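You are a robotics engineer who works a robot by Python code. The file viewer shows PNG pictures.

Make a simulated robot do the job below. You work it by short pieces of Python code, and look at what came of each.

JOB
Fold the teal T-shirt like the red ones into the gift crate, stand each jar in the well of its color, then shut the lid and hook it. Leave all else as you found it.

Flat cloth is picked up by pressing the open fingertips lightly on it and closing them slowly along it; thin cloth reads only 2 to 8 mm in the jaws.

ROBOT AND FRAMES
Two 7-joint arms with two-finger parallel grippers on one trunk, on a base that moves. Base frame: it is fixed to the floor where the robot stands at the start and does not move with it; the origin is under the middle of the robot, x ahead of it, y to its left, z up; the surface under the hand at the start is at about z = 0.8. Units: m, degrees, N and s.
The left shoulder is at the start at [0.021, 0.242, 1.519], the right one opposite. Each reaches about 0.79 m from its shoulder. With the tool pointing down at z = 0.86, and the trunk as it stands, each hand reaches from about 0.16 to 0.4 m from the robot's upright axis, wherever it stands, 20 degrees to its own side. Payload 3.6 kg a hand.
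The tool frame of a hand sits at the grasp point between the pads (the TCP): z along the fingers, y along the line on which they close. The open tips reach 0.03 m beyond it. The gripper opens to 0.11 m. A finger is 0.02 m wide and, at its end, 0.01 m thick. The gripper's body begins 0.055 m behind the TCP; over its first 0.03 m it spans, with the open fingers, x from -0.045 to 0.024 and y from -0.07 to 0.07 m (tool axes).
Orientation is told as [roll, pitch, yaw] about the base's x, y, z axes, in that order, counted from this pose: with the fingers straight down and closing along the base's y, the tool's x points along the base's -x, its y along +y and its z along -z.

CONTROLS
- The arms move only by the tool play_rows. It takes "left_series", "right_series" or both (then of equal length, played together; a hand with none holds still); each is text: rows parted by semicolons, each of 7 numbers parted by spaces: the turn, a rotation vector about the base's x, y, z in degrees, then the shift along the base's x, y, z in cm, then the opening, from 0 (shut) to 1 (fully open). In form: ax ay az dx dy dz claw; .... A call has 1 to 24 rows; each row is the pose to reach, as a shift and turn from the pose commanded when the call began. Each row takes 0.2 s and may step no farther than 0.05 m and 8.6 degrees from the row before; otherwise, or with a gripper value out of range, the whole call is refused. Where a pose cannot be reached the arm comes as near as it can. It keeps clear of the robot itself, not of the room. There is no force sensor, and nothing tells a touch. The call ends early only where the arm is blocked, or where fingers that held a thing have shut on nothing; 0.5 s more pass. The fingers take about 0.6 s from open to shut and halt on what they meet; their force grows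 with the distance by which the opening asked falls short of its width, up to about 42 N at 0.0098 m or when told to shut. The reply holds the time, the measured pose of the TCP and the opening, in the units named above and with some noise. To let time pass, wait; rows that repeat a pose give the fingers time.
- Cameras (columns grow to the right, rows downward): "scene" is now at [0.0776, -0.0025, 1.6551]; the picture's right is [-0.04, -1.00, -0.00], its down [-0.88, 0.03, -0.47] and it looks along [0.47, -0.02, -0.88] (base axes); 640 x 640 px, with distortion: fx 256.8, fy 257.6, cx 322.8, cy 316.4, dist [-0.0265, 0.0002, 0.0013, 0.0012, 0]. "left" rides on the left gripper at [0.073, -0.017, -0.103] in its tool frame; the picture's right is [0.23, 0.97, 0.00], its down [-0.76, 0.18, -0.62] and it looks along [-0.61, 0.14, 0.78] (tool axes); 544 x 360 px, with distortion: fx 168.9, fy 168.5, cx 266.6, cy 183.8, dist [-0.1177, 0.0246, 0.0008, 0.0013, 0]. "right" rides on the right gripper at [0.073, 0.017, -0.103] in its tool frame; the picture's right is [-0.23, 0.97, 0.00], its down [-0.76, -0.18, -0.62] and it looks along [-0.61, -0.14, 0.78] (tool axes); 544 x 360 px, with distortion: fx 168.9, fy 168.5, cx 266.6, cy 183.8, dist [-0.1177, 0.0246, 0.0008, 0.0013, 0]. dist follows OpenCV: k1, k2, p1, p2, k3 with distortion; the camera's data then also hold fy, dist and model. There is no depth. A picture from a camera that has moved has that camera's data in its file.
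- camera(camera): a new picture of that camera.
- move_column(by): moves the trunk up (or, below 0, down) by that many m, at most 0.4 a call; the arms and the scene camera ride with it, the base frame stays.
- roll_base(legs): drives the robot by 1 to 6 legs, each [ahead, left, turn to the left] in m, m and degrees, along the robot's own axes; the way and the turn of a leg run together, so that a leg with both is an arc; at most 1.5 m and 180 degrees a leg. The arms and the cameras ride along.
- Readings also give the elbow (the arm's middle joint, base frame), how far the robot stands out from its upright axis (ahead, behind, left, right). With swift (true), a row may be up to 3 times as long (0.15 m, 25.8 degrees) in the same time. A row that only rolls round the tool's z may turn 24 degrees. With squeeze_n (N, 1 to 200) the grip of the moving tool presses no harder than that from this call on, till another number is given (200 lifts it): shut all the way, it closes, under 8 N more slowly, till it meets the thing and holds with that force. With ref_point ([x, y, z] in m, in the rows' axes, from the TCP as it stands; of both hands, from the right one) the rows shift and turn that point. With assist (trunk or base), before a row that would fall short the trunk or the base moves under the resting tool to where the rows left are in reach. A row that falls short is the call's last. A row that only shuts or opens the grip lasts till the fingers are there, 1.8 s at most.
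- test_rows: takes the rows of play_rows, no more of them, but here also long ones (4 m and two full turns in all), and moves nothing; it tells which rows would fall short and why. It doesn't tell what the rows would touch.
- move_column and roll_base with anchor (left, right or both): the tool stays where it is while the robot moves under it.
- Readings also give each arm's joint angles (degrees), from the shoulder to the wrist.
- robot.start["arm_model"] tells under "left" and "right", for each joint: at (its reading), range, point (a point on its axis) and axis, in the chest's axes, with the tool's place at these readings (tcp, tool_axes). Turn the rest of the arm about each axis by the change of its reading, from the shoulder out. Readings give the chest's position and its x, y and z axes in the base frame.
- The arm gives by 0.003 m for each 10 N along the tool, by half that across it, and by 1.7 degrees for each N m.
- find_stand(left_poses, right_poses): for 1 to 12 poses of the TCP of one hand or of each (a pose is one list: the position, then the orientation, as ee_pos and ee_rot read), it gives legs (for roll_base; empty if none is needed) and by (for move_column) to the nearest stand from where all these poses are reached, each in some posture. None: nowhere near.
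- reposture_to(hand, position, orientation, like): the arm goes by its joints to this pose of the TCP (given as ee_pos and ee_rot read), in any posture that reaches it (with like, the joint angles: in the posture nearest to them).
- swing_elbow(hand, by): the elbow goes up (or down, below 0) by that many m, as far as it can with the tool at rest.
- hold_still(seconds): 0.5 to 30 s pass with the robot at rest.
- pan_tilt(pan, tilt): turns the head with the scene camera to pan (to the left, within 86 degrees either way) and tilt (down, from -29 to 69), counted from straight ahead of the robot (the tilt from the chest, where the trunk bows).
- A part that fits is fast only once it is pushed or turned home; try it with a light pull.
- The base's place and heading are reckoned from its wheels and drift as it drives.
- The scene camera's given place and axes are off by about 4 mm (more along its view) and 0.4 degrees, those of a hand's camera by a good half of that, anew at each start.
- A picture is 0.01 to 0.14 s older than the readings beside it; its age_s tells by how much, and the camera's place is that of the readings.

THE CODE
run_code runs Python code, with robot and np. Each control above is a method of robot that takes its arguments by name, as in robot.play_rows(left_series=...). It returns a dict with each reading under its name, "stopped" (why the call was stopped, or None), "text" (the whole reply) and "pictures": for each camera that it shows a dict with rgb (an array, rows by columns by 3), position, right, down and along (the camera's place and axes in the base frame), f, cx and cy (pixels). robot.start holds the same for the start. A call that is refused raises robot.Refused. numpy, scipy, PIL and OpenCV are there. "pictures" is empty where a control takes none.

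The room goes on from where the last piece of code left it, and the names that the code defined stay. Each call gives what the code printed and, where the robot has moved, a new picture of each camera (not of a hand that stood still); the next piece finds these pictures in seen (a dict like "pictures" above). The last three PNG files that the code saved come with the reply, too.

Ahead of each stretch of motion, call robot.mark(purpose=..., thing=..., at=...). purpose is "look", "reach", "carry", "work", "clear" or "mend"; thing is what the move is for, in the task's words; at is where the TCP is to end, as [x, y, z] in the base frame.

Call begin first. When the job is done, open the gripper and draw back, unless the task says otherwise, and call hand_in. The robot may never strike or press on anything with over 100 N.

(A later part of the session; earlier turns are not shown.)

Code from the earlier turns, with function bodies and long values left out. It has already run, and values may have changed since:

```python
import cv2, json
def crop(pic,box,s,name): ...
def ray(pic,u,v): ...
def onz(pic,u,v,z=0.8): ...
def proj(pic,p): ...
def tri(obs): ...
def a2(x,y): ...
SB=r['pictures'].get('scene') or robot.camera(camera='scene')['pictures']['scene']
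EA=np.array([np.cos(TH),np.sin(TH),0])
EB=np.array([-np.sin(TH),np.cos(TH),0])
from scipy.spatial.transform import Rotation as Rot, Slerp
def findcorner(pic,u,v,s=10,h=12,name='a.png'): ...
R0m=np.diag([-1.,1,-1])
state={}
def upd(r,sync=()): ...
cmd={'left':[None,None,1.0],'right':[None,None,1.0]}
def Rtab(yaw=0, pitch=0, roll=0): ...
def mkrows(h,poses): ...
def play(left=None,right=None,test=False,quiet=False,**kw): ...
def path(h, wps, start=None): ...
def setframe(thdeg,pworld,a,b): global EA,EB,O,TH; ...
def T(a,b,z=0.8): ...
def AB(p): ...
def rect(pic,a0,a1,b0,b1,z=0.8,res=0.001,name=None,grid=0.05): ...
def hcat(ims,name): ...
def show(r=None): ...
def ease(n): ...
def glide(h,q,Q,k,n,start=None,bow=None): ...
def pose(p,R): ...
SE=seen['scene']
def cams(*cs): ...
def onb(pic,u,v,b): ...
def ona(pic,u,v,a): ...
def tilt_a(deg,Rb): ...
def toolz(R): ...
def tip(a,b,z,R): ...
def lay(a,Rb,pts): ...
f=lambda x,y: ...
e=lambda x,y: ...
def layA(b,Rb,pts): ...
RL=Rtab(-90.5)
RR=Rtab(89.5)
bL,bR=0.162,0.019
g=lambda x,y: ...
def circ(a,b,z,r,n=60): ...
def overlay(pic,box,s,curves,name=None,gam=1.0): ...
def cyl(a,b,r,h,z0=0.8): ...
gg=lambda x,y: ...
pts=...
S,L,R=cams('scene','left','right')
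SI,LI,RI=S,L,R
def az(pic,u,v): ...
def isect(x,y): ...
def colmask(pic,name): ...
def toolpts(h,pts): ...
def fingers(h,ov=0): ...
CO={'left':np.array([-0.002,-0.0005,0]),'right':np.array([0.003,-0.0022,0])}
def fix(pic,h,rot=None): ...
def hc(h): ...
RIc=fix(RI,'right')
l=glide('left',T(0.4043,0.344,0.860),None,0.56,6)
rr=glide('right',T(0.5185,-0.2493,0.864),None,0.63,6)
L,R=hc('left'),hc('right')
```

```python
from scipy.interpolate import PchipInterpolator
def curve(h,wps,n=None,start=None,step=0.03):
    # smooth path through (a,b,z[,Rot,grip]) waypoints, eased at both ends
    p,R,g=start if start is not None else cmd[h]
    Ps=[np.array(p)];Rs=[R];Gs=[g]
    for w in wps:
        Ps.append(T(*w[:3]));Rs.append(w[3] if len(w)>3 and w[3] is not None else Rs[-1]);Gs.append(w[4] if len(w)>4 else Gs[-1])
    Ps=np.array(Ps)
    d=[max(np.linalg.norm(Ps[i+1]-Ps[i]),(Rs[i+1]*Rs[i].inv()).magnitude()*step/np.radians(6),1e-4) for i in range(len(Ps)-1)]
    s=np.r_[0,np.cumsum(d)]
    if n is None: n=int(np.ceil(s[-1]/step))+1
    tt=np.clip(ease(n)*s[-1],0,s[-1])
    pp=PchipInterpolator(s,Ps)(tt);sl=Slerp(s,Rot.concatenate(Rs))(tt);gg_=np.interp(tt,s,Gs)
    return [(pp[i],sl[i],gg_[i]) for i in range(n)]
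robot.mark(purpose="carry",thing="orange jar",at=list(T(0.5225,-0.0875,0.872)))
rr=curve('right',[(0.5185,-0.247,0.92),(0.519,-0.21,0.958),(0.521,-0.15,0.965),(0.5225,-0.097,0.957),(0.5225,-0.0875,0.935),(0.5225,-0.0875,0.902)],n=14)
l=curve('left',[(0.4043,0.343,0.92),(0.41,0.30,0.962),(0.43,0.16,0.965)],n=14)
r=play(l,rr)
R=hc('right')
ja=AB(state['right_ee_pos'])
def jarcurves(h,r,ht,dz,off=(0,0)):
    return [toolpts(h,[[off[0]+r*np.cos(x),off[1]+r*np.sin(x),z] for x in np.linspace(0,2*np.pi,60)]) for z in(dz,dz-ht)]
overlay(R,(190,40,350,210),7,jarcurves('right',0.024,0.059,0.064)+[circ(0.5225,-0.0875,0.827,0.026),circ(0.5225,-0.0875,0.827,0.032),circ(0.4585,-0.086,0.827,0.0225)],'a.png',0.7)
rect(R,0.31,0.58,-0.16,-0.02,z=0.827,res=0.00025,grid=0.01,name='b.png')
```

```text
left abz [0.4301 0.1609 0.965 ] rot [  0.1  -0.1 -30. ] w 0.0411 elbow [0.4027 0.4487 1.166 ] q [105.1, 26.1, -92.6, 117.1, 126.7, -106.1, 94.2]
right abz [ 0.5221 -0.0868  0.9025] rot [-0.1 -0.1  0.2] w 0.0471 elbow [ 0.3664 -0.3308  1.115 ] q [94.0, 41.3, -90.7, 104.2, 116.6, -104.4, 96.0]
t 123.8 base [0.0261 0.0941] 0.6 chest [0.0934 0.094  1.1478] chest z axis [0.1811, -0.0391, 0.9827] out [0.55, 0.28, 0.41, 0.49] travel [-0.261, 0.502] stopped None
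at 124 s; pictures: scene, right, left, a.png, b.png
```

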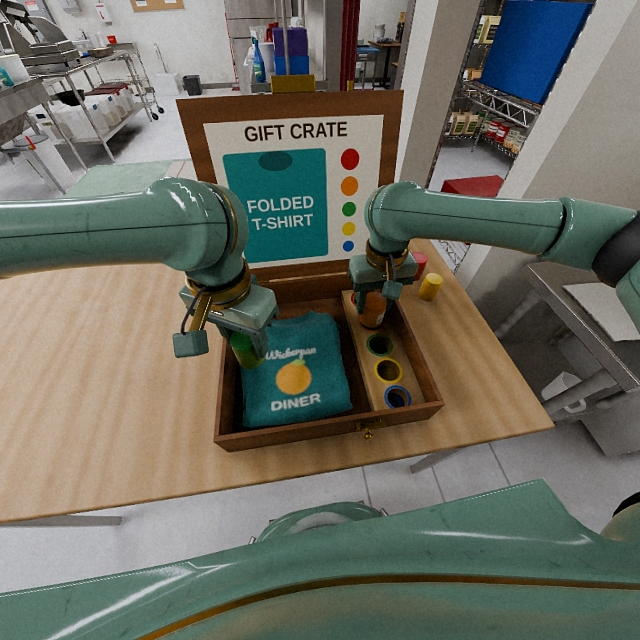

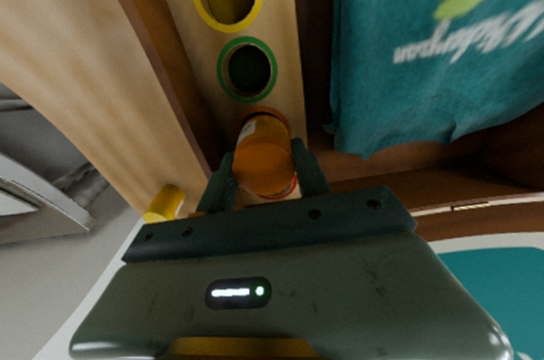

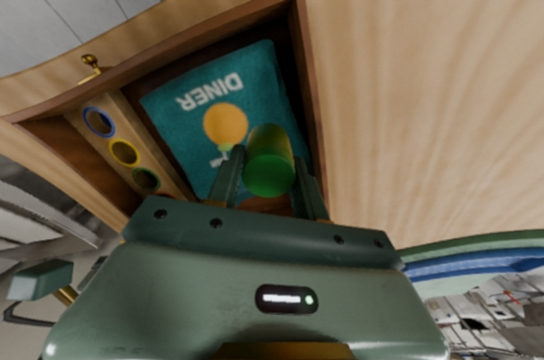

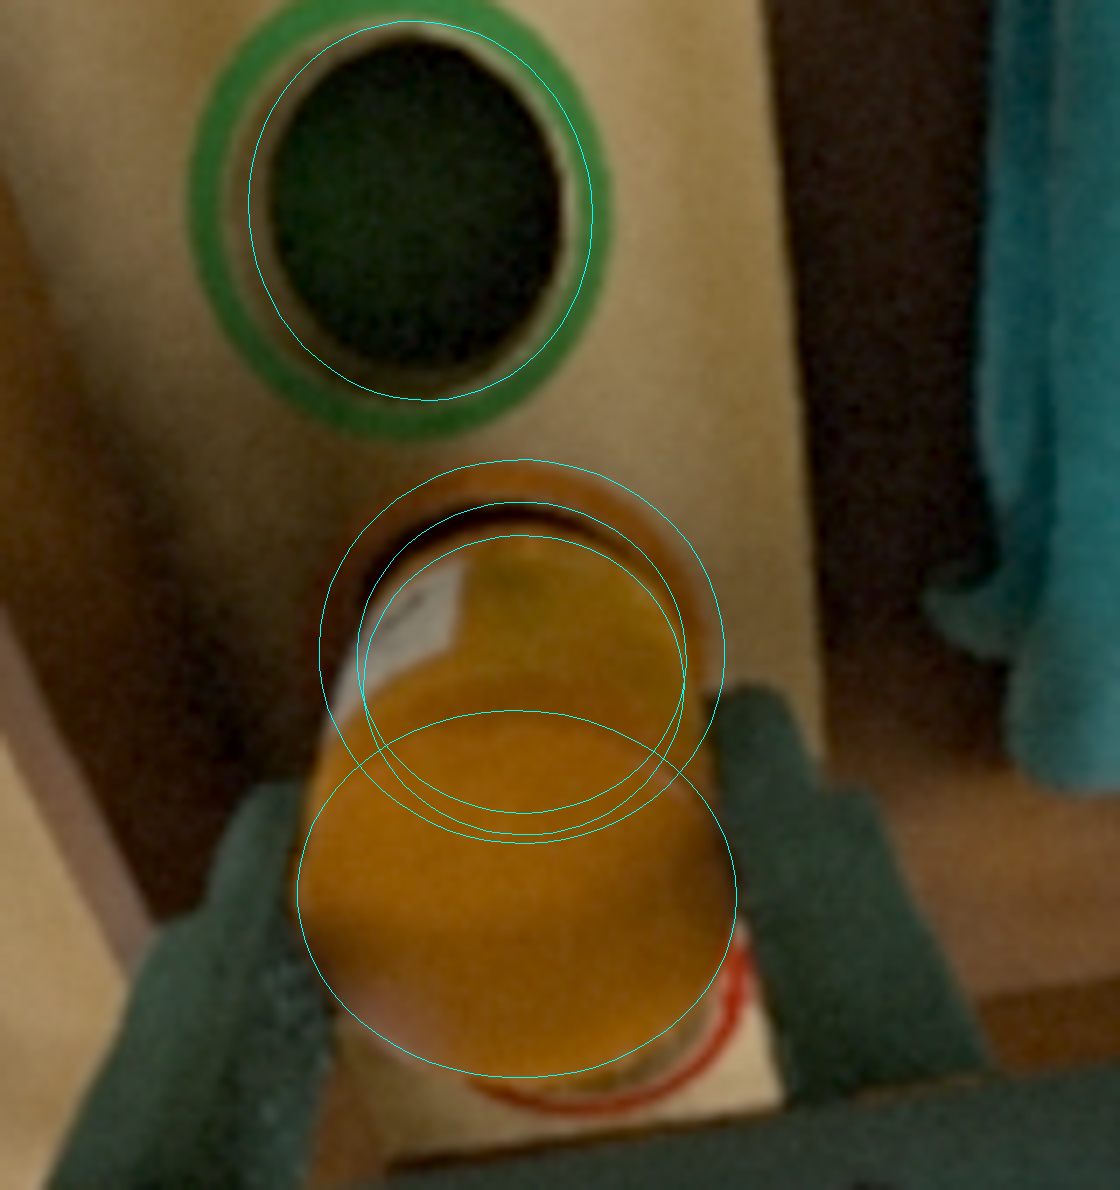

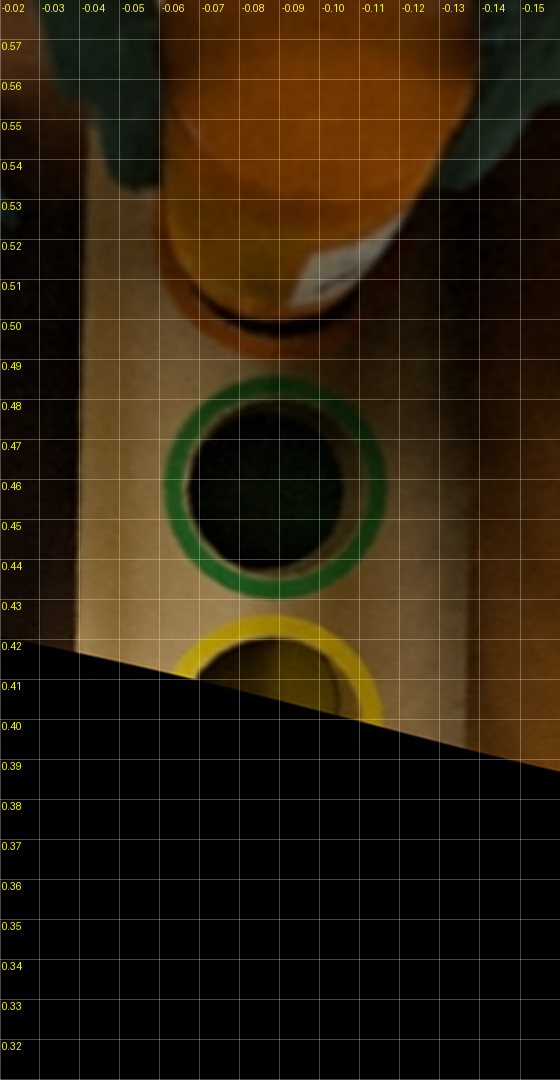

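```python
def seat(h,a,b,z_in,z_seat,R=None):
    p=cmd[h][0]
    rows=path(h,[(T(a,b,(p[2]+z_in)/2+0.003),R,None,2),(T(a,b,z_in),None,None,2)])
    play(**{h:rows},quiet=True)
    zz=state[h+'_ee_pos'][2];print('entering: aim',z_in,'is',AB(state[h+'_ee_pos']))
    if zz-z_in>0.0018: print('held back');return False
    play(**{h:path(h,[(T(a,b,z_seat+0.004),None,None,2),(T(a,b,z_seat),None,None,2)])},quiet=True)
    print('seat: aim',z_seat,'is',AB(state[h+'_ee_pos']),state[h+'_width']);return True
ok=seat('right',0.523,-0.0905,0.886,0.869)
R=hc('right');overlay(R,(190,40,350,210),6,jarcurves('right',0.024,0.059,0.064),'a.png',0.7)
```

```text
entering: aim 0.886 is [ 0.523  -0.089   0.8859]
seat: aim 0.869 is [ 0.5228 -0.089   0.8719] 0.0471
at 126 s; pictures: scene, right, a.png
```

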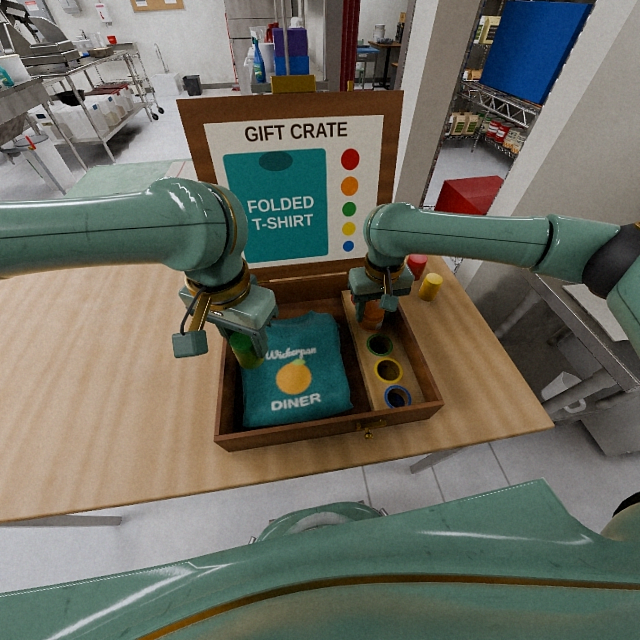

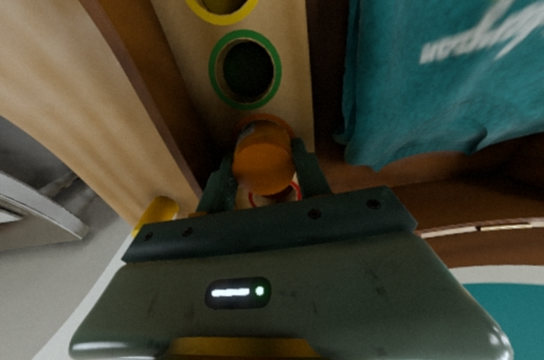

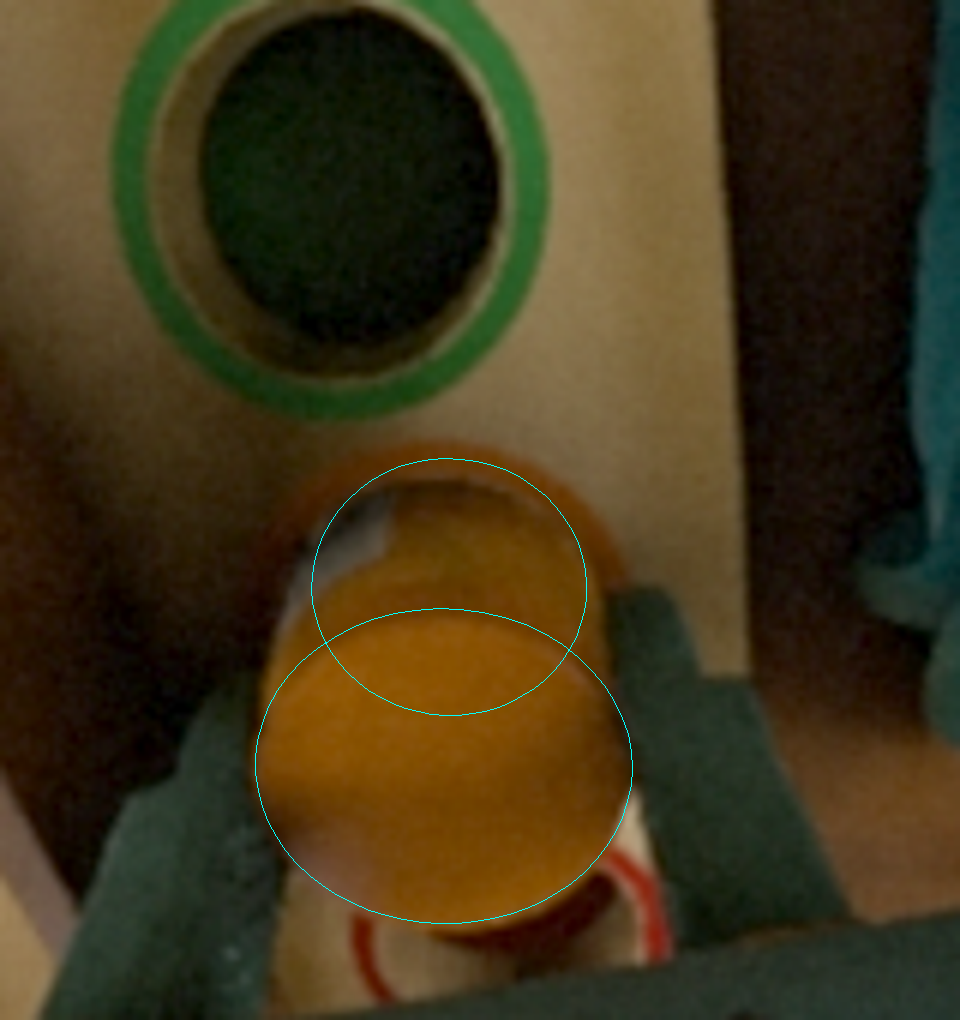

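```python
def ringfit(pic,a,b,z,hue,rad=0.04,res=0.0003):
    im=np.array(rect(pic,a-rad,a+rad,b-rad,b+rad,z=z,res=res,grid=None));return im
L=hc('left')
robot.mark(purpose="clear",thing="orange jar",at=list(T(0.523,-0.09,0.94)))
p=cmd['right'][0]
rr=[(T(0.523,-0.0905,0.8715),cmd['right'][1],0.0),(T(0.523,-0.0905,0.8715),cmd['right'][1],0.51)]
rr+=curve('right',[(0.523,-0.0905,0.915),(0.535,-0.115,0.945),(0.58,-0.22,0.95,None,0.55),(0.598,-0.267,0.93,None,0.58)],n=11,start=rr[-1])
play(right=rr)
robot.mark(purpose="carry",thing="green jar",at=list(T(0.46,-0.085,0.868)))
l=curve('left',[(0.445,0.05,0.955),(0.459,-0.06,0.94),(0.461,-0.085,0.92),(0.461,-0.086,0.90)],n=10)
play(left=l)
L=hc('left');R=hc('right')
overlay(L,(190,40,350,210),6,jarcurves('left',0.0205,0.059,0.060)+[circ(0.461,-0.086,0.828,0.0225),circ(0.461,-0.086,0.828,0.028)],'a.png',0.7)
hcat([rect(L,0.31,0.55,-0.15,-0.02,z=0.828,res=0.00025,grid=0.01),rect(R,0.55,0.75,-0.31,-0.12,z=0.859,res=0.00025,grid=0.01)],'b.png')
```

```text
left abz [0.4299 0.1613 0.965 ] rot [  0.   -0.1 -30. ] w 0.0411 elbow [0.4015 0.4495 1.1659] q [105.1, 26.2, -92.6, 117.2, 126.7, -106.1, 94.1]
right abz [ 0.598  -0.2662  0.9308] rot [ 0.1  0.1 -0. ] w 0.0621 elbow [ 0.3286 -0.3738  1.1239] q [94.4, 52.0, -84.4, 79.4, 121.5, -109.4, 62.8]
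t 129.3 base [0.0264 0.0947] 0.2 chest [0.0931 0.094  1.1476] chest z axis [0.1811, -0.039, 0.9827] out [0.63, 0.28, 0.41, 0.53] travel [-0.261, 0.502] stopped None
left abz [ 0.4613 -0.085   0.9   ] rot [  0.2  -0.1 -30. ] w 0.0411 elbow [0.3884 0.1937 1.1172] q [95.6, -21.9, -94.9, 59.7, 119.2, -102.6, 83.6]
right abz [ 0.598  -0.266   0.9299] rot [ 0.1  0.1 -0. ] w 0.0621 elbow [ 0.3291 -0.3746  1.1229] q [94.4, 52.1, -84.4, 79.6, 121.4, -109.3, 62.9]
t 131.6 base [0.0264 0.0947] 0.3 chest [0.0935 0.094  1.1475] chest z axis [0.1816, -0.0392, 0.9826] out [0.63, 0.28, 0.31, 0.54] travel [-0.261, 0.502] stopped None
at 132 s; pictures: scene, right, left, a.png, b.png
```

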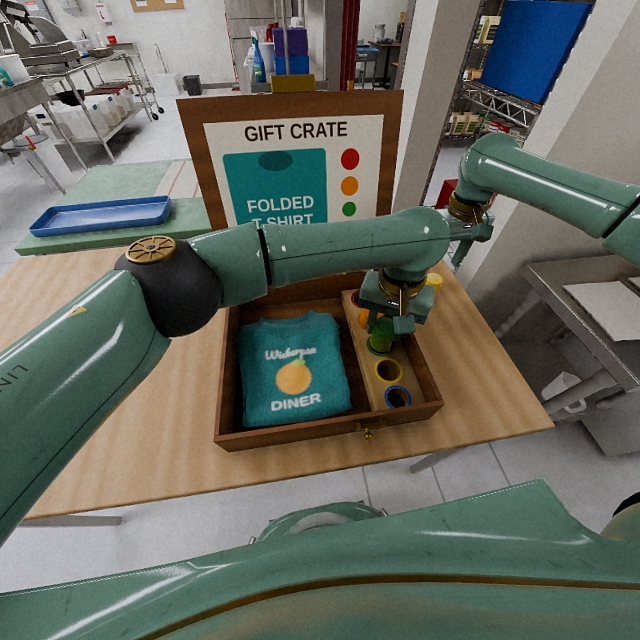

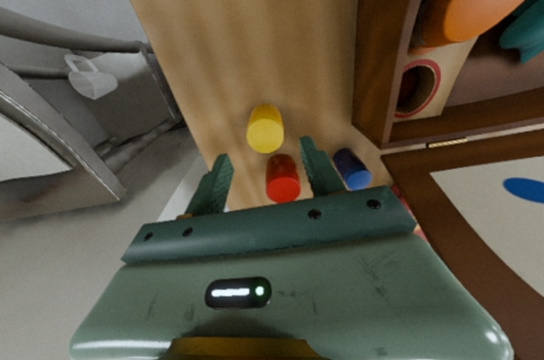

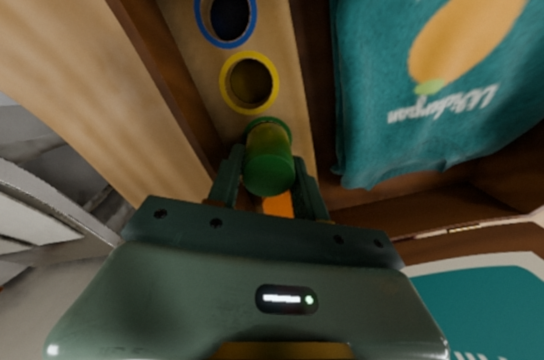

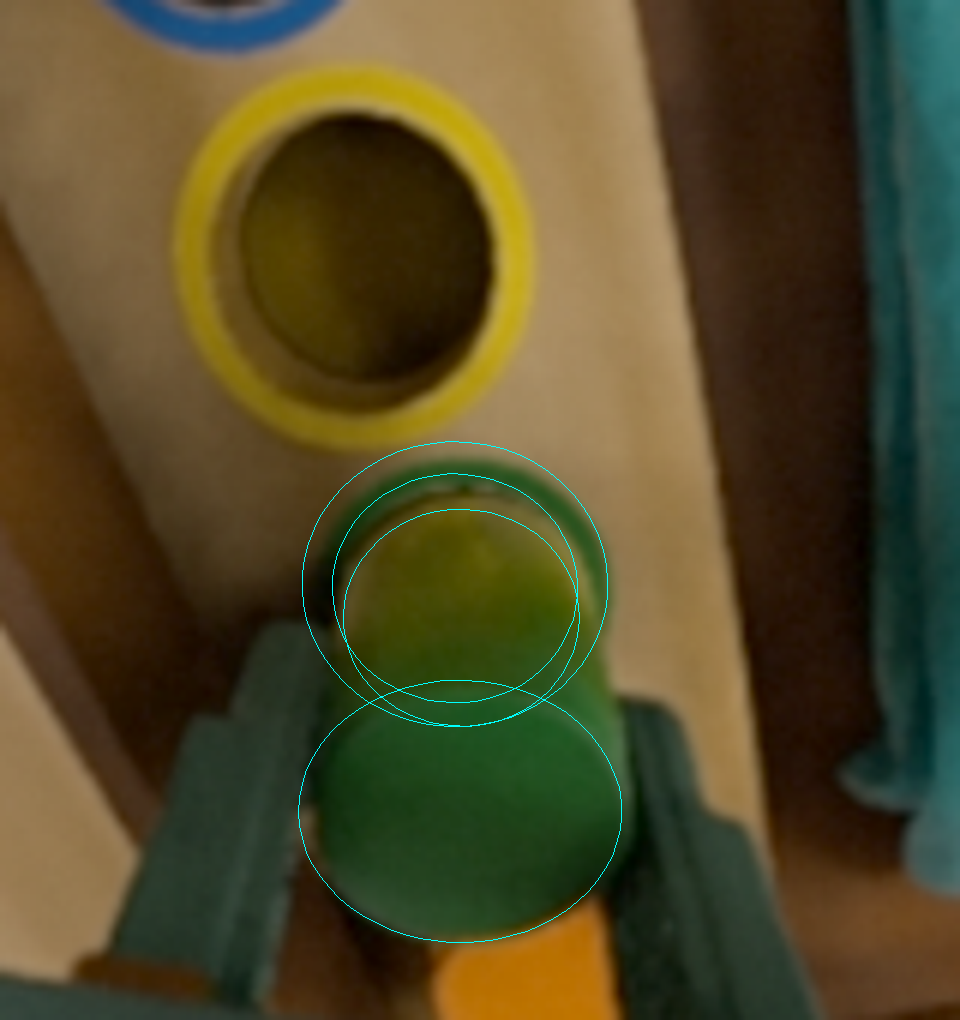

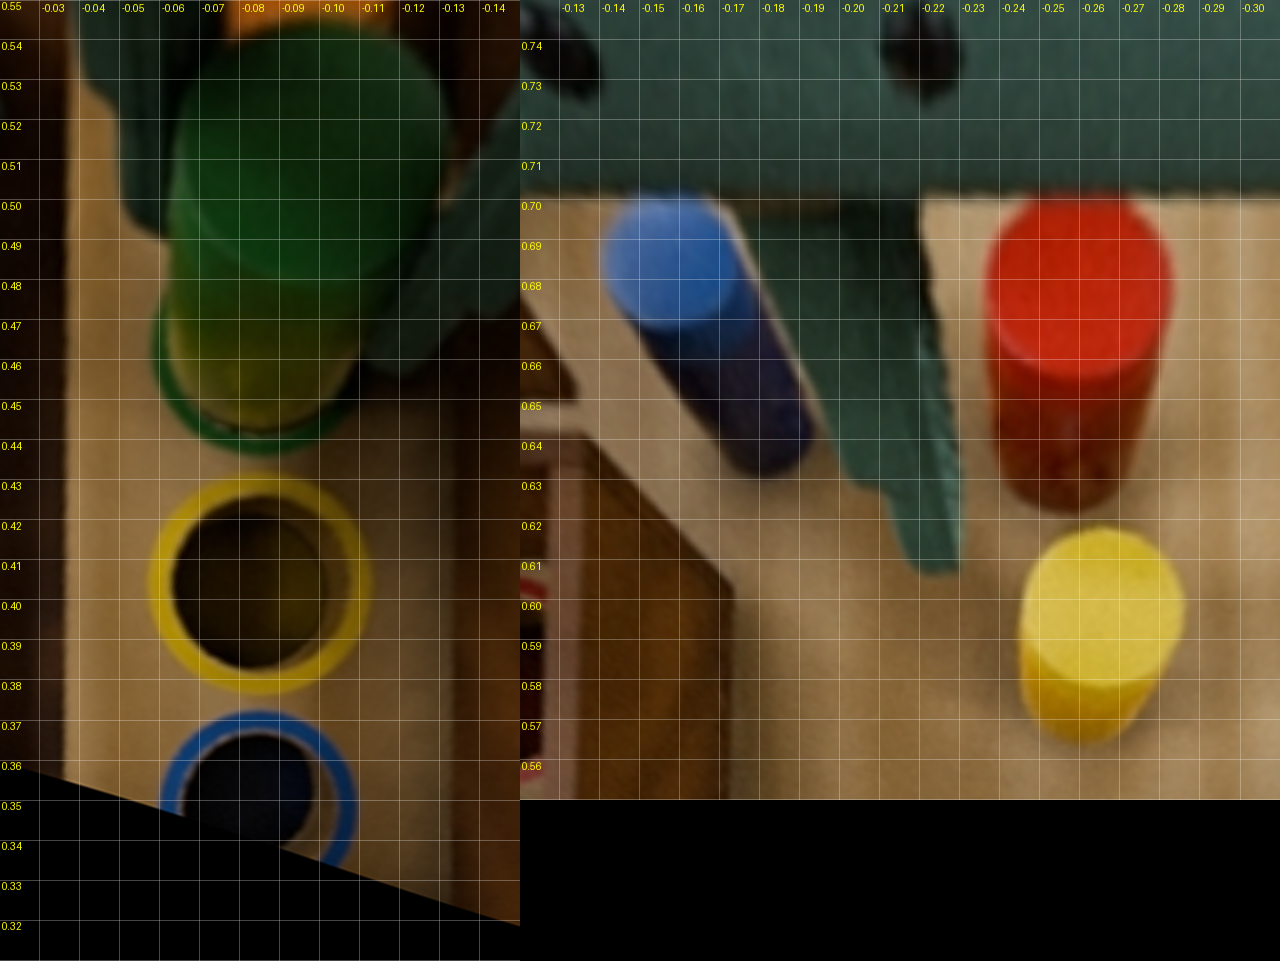

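```python
RJ=R
ok=seat('left',0.4642,-0.087,0.883,0.866)
L=hc('left');overlay(L,(190,40,350,210),6,[],'a.png',0.7)
```

```text
entering: aim 0.883 is [ 0.4644 -0.0863  0.8822]
seat: aim 0.866 is [ 0.464  -0.0863  0.8669] 0.0411
at 134 s; pictures: scene, left, a.png
```

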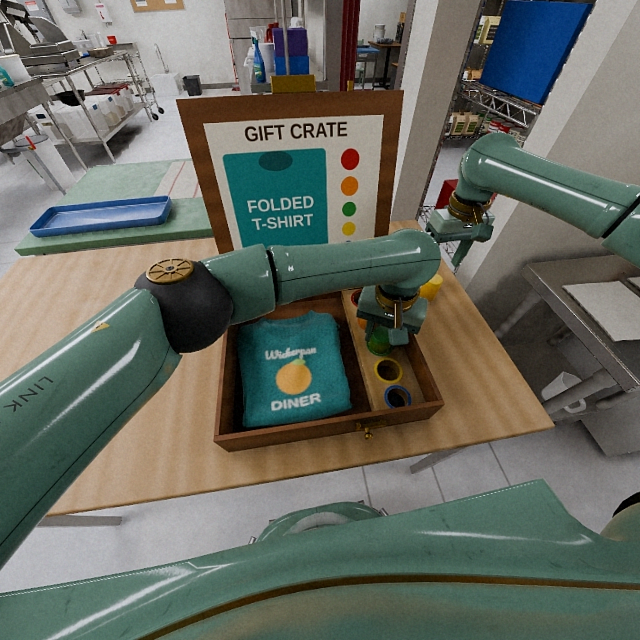

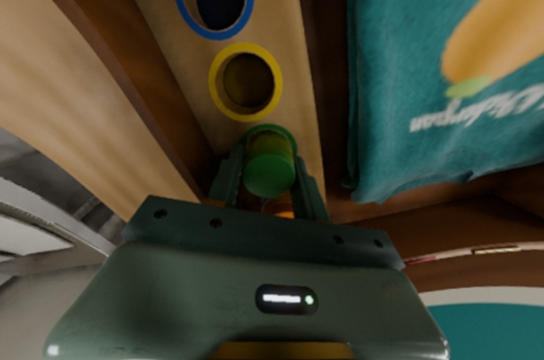

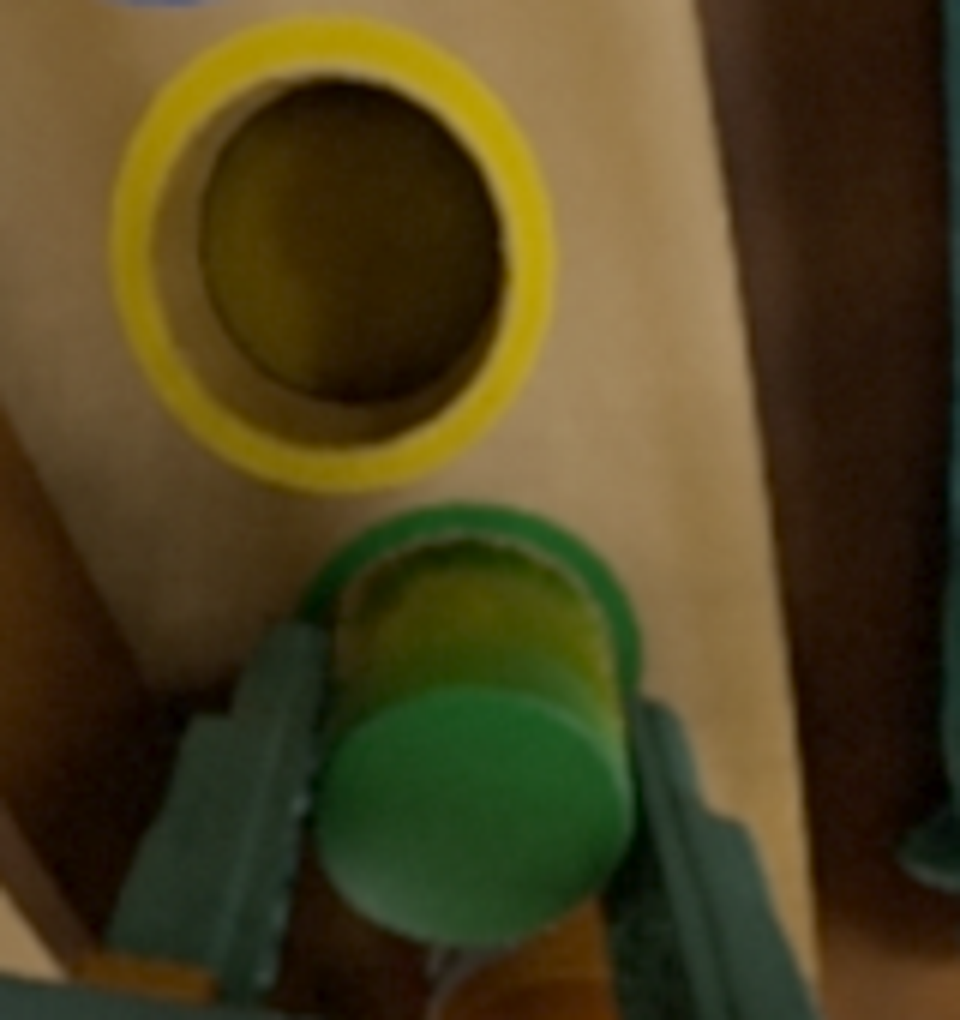

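```python
robot.mark(purpose="clear",thing="green jar",at=list(T(0.45,0.25,1.0)))
Rl=cmd['left'][1]
l=[(T(0.4642,-0.087,0.8672),Rl,0.0),(T(0.4642,-0.087,0.8672),Rl,0.46)]
l+=curve('left',[(0.4642,-0.087,0.915),(0.462,-0.05,0.95),(0.45,0.12,0.985),(0.44,0.27,1.0)],n=15,start=l[-1])
play(left=l,quiet=True)
robot.mark(purpose="reach",thing="yellow jar",at=list(T(0.598,-0.267,0.864)))
rr=glide('right',T(0.598,-0.267,0.864),None,0.55,5);rr.append((rr[-1][0],rr[-1][1],0))
play(right=rr,quiet=True);print(state['right_width'])
robot.mark(purpose="carry",thing="yellow jar",at=list(T(0.399,-0.089,0.872)))
if state['right_width']>0.035:
    rr=curve('right',[(0.596,-0.265,0.92),(0.565,-0.24,0.958),(0.47,-0.155,0.966),(0.408,-0.098,0.958),(0.399,-0.0895,0.935),(0.399,-0.0895,0.902)],n=16)
    play(right=rr)
    R=hc('right')
    overlay(R,(190,40,350,210),6,jarcurves('right',0.02,0.059,0.064)+[circ(0.3985,-0.0885,0.827,0.022),circ(0.3985,-0.0885,0.827,0.0277)],'a.png',0.7)
    rect(R,0.29,0.45,-0.16,-0.02,z=0.827,res=0.0002,grid=0.01,name='b.png')
```

```text
0.0411
left abz [0.4401 0.2709 0.9996] rot [  0.   0. -30.] w 0.051 elbow [0.3435 0.5442 1.1761] q [108.7, 46.5, -89.9, 123.1, 134.4, -112.2, 83.1]
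right abz [ 0.3991 -0.0883  0.9021] rot [-0.1  0.2  0. ] w 0.0411 elbow [ 0.3338 -0.3685  1.1189] q [95.0, 50.6, -94.9, 132.6, 113.5, -103.5, 115.2]
t 144.5 base [0.0264 0.0946] 0.2 chest [0.0936 0.094  1.147 ] chest z axis [0.182, -0.0393, 0.9825] out [0.47, 0.28, 0.51, 0.53] travel [-0.261, 0.502] stopped None
at 145 s; pictures: scene, right, left, a.png, b.png
```

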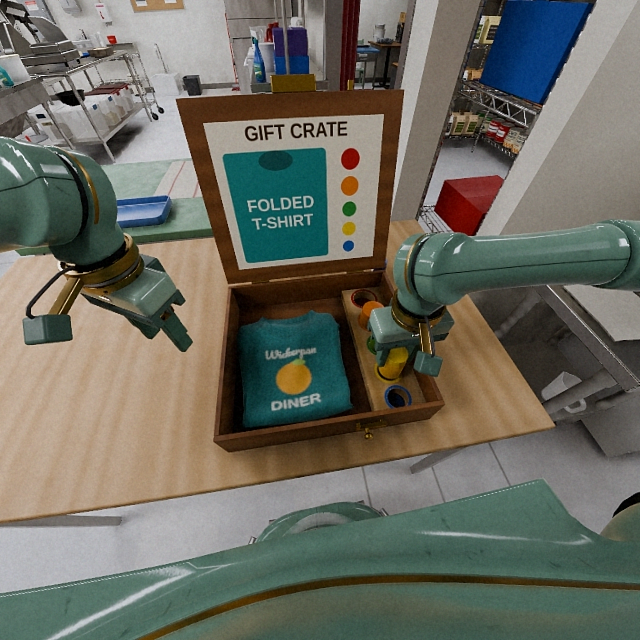

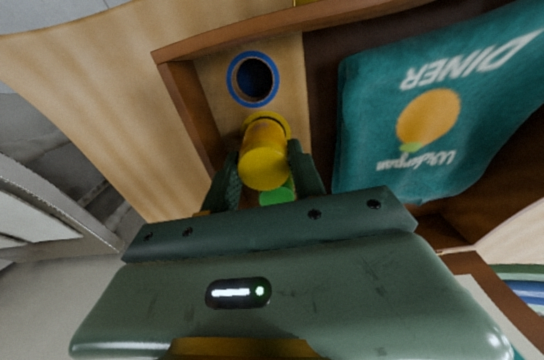

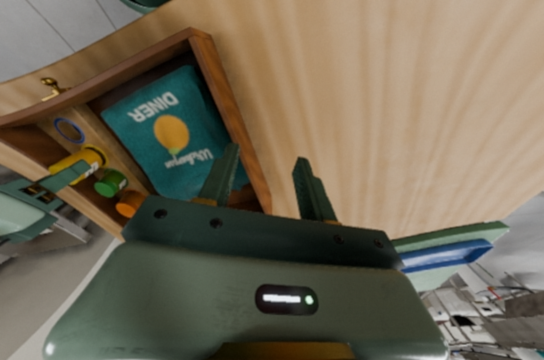

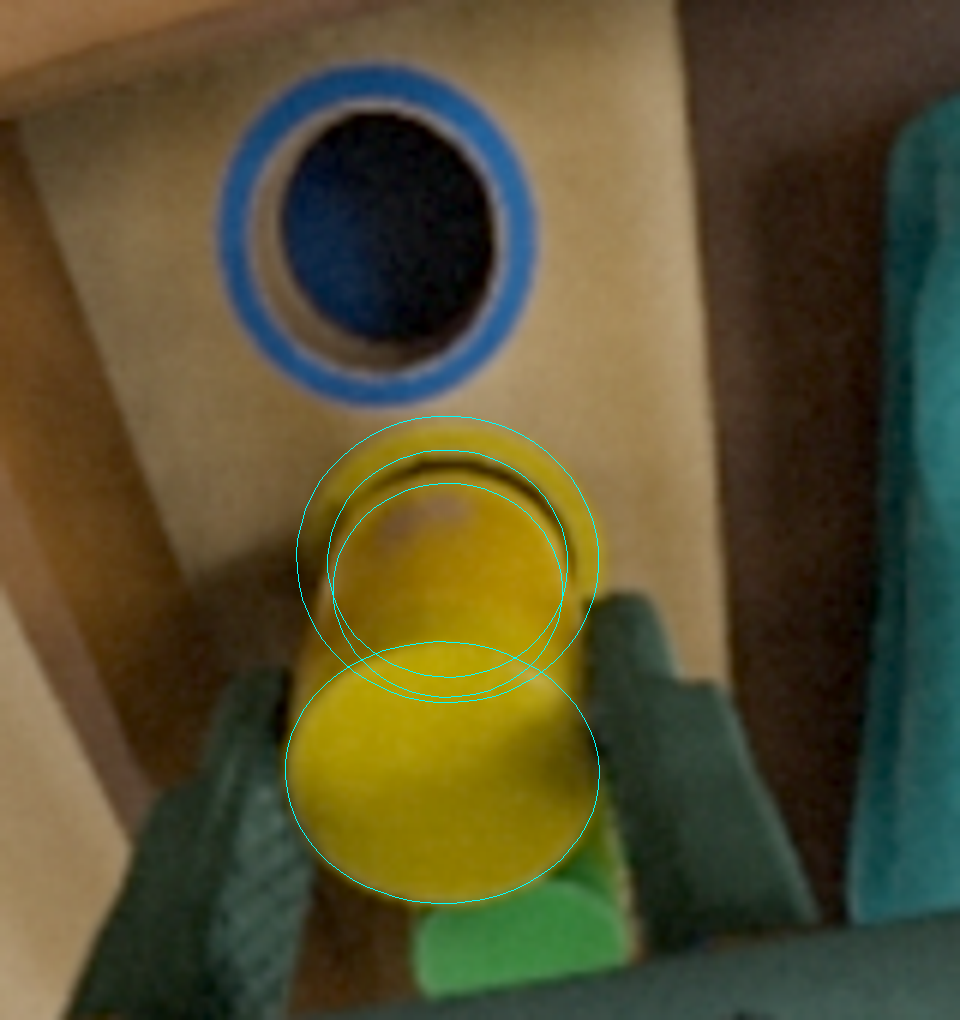

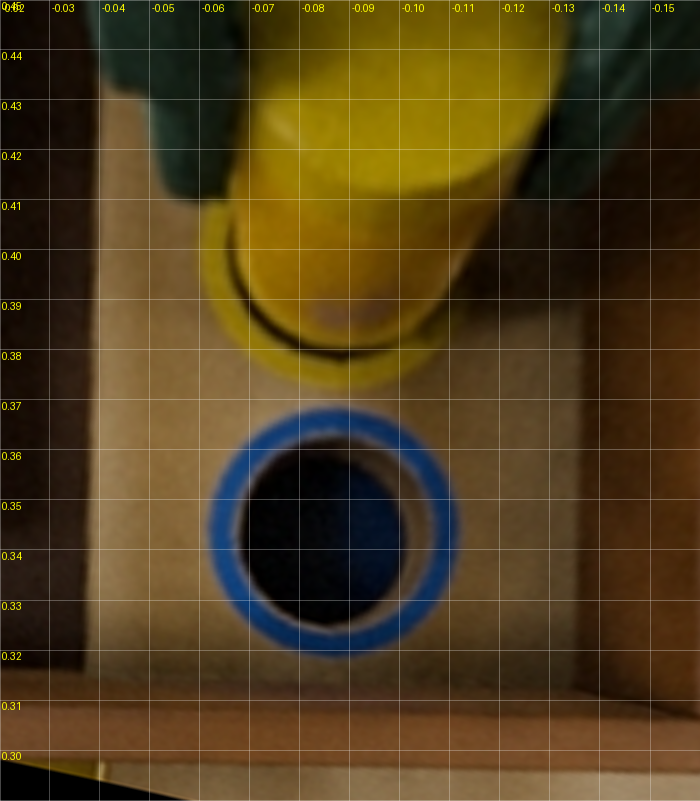

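```python
RK=R
ok=seat('right',0.4008,-0.0889,0.886,0.870)
if ok and state['right_ee_pos'][2]<0.874:
    robot.mark(purpose="clear",thing="yellow jar",at=list(T(0.40,-0.089,0.94)))
    Rr=cmd['right'][1]
    rr=[(T(0.4008,-0.0889,0.8715),Rr,0.0),(T(0.4008,-0.0889,0.8715),Rr,0.47)]
    rr+=curve('right',[(0.4008,-0.0889,0.915),(0.425,-0.11,0.945),(0.60,-0.22,0.955,None,0.6),(0.672,-0.261,0.935,None,0.65)],n=16,start=rr[-1])
    rr2=glide('right',T(0.679,-0.261,0.864),None,0.63,5,start=rr[-1])
    t=play(right=rr+rr2,test=True)
```

```text
entering: aim 0.886 is [ 0.4003 -0.0874  0.8861]
seat: aim 0.87 is [ 0.4009 -0.0873  0.8729] 0.0411
every row is in reach
at 147 s; pictures: scene, right
```

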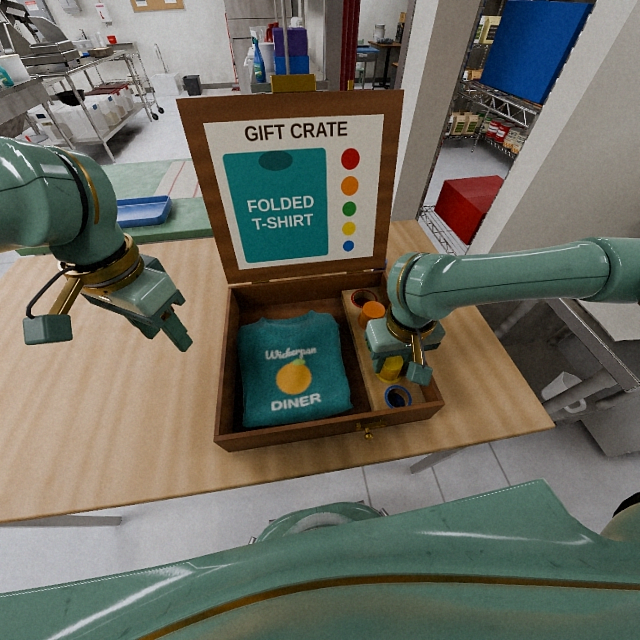

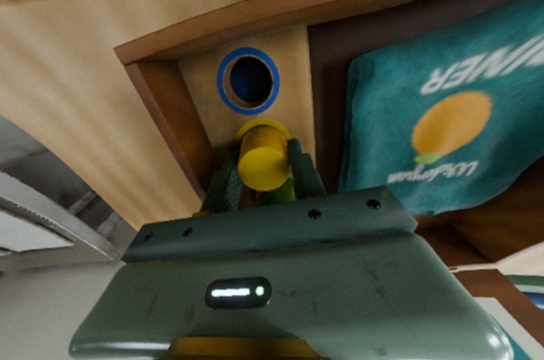

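```python
rr[0]=(T(0.4008,-0.0889,0.8725),Rr,0.0);rr[1]=(T(0.4008,-0.0889,0.8725),Rr,0.47)
play(right=rr,quiet=True)
R=hc('right');RM=R
rect(R,0.6,0.76,-0.31,-0.12,z=0.859,res=0.00025,grid=0.01,name='b.png')
show()
```

```text
left abz [0.44   0.2709 0.9996] rot [  0.1  -0.1 -30. ] w 0.051 elbow [0.3438 0.5433 1.1729] q [107.3, 46.5, -88.6, 123.1, 134.5, -113.4, 83.8]
right abz [ 0.6717 -0.2598  0.9355] rot [0.2 0.3 0.2] w 0.0708 elbow [ 0.3858 -0.3017  1.1231] q [95.1, 35.1, -81.0, 49.1, 119.5, -111.8, 50.2]
t 150.9 base [0.0264 0.0946] 0.2 chest [0.0932 0.0941 1.1479] chest z axis [0.1809, -0.039, 0.9827] out [0.7, 0.28, 0.51, 0.46] travel [-0.261, 0.502] stopped None
at 151 s; pictures: scene, right, b.png
```

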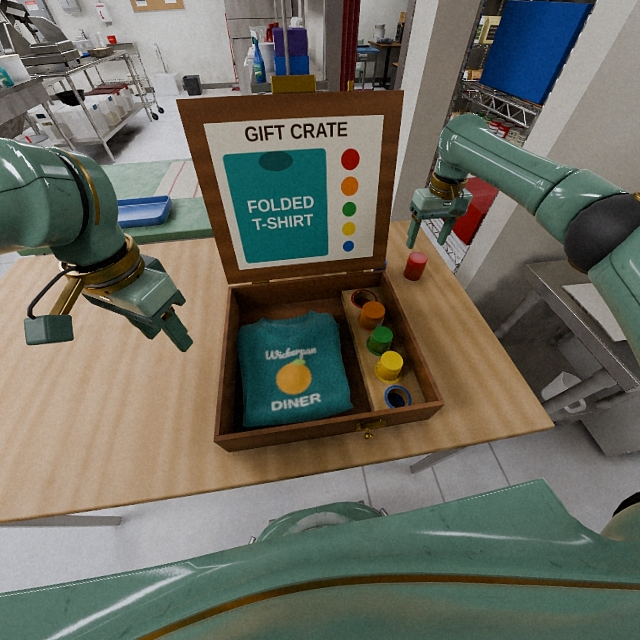

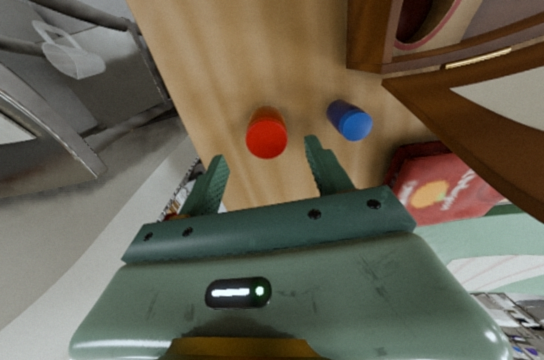

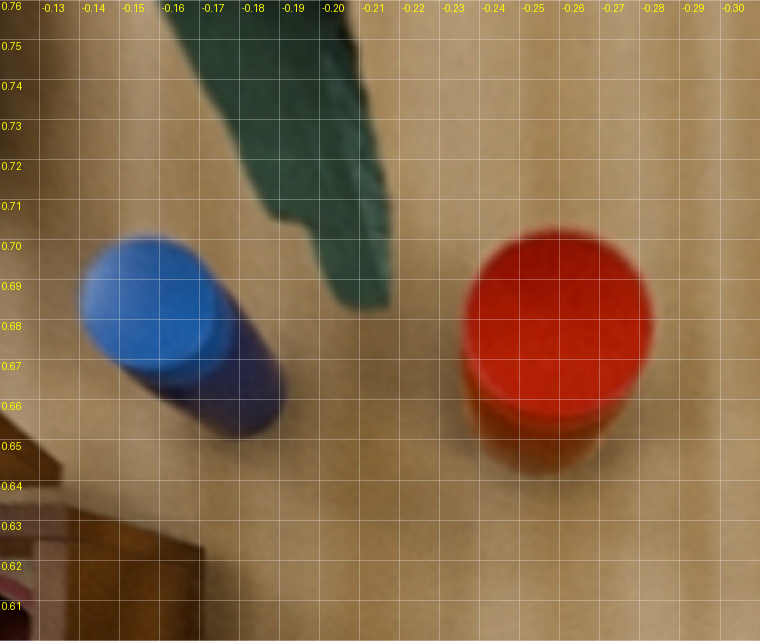

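```python
SM=seen['scene']
robot.mark(purpose="reach",thing="red jar",at=list(T(0.679,-0.261,0.864)))
rr=glide('right',T(0.679,-0.2612,0.864),None,0.63,5);rr.append((rr[-1][0],rr[-1][1],0))
play(right=rr,quiet=True);print(state['right_width'])
robot.mark(purpose="carry",thing="red jar",at=list(T(0.591,-0.092,0.872)))
if state['right_width']>0.04:
    rr=curve('right',[(0.668,-0.261,0.91),(0.615,-0.245,0.953),(0.585,-0.19,0.966),(0.586,-0.105,0.962),(0.590,-0.092,0.937),(0.5905,-0.092,0.902)],n=17)
    play(right=rr)
    R=hc('right')
    overlay(R,(190,40,350,210),6,jarcurves('right',0.024,0.059,0.064)+[circ(0.5895,-0.091,0.827,0.026),circ(0.5895,-0.091,0.827,0.032),circ(0.522,-0.09,0.827,0.032)],'a.png',0.6)
```

```text
0.0468
left abz [0.4402 0.2709 0.9995] rot [  0.   0. -30.] w 0.051 elbow [0.3438 0.5433 1.1729] q [107.3, 46.5, -88.5, 123.1, 134.5, -113.4, 83.8]
right abz [ 0.5903 -0.0907  0.9019] rot [0.  0.1 0.1] w 0.0468 elbow [ 0.3865 -0.2966  1.1051] q [92.1, 34.1, -86.4, 85.0, 117.1, -106.9, 85.0]
t 157.8 base [0.0264 0.0947] 0.3 chest [0.0933 0.0941 1.1479] chest z axis [0.1812, -0.0391, 0.9827] out [0.62, 0.28, 0.51, 0.46] travel [-0.261, 0.502] stopped None
at 158 s; pictures: scene, right, a.png
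```

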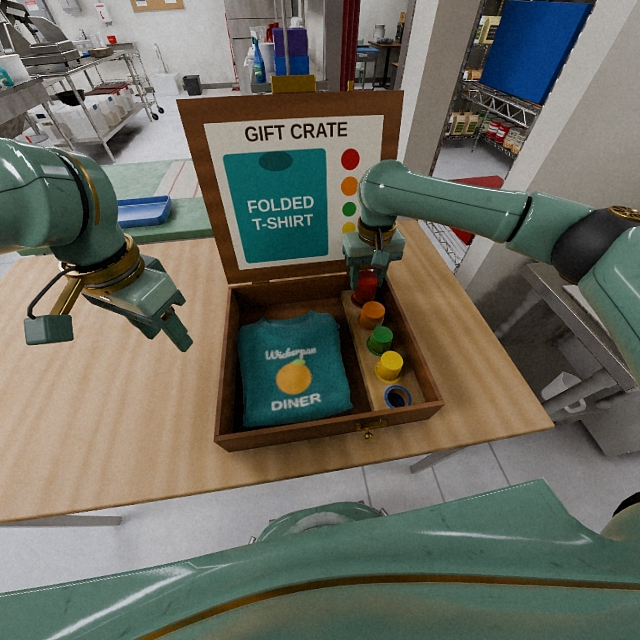

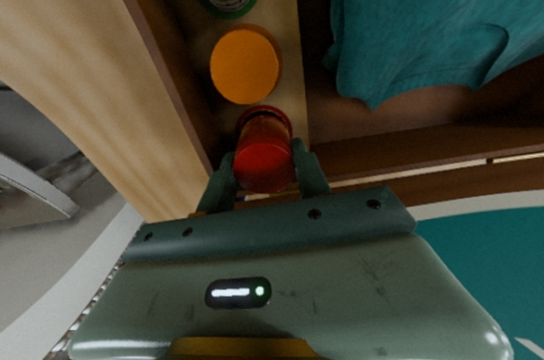

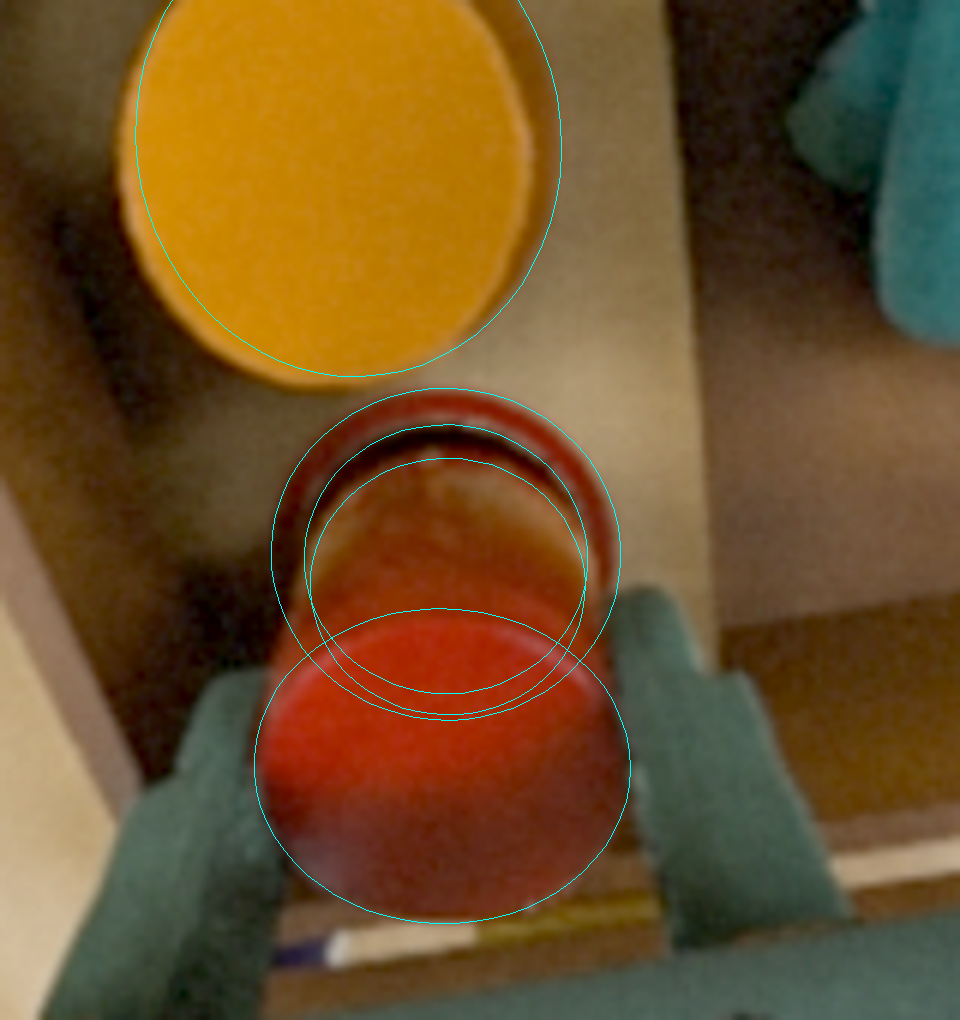

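```python
ok=seat('right',0.5908,-0.0925,0.886,0.870)
overlay(RM,(300,40,544,260),5,cyl(0.684,-0.157,0.017,0.059),'a.png',0.7)
crop(SM,(380,90,520,300),6,'b.png')
```

```text
entering: aim 0.886 is [ 0.5905 -0.0909  0.886 ]
seat: aim 0.87 is [ 0.5905 -0.091   0.8733] 0.0468
at 160 s; pictures: scene, right, a.png, b.png
```

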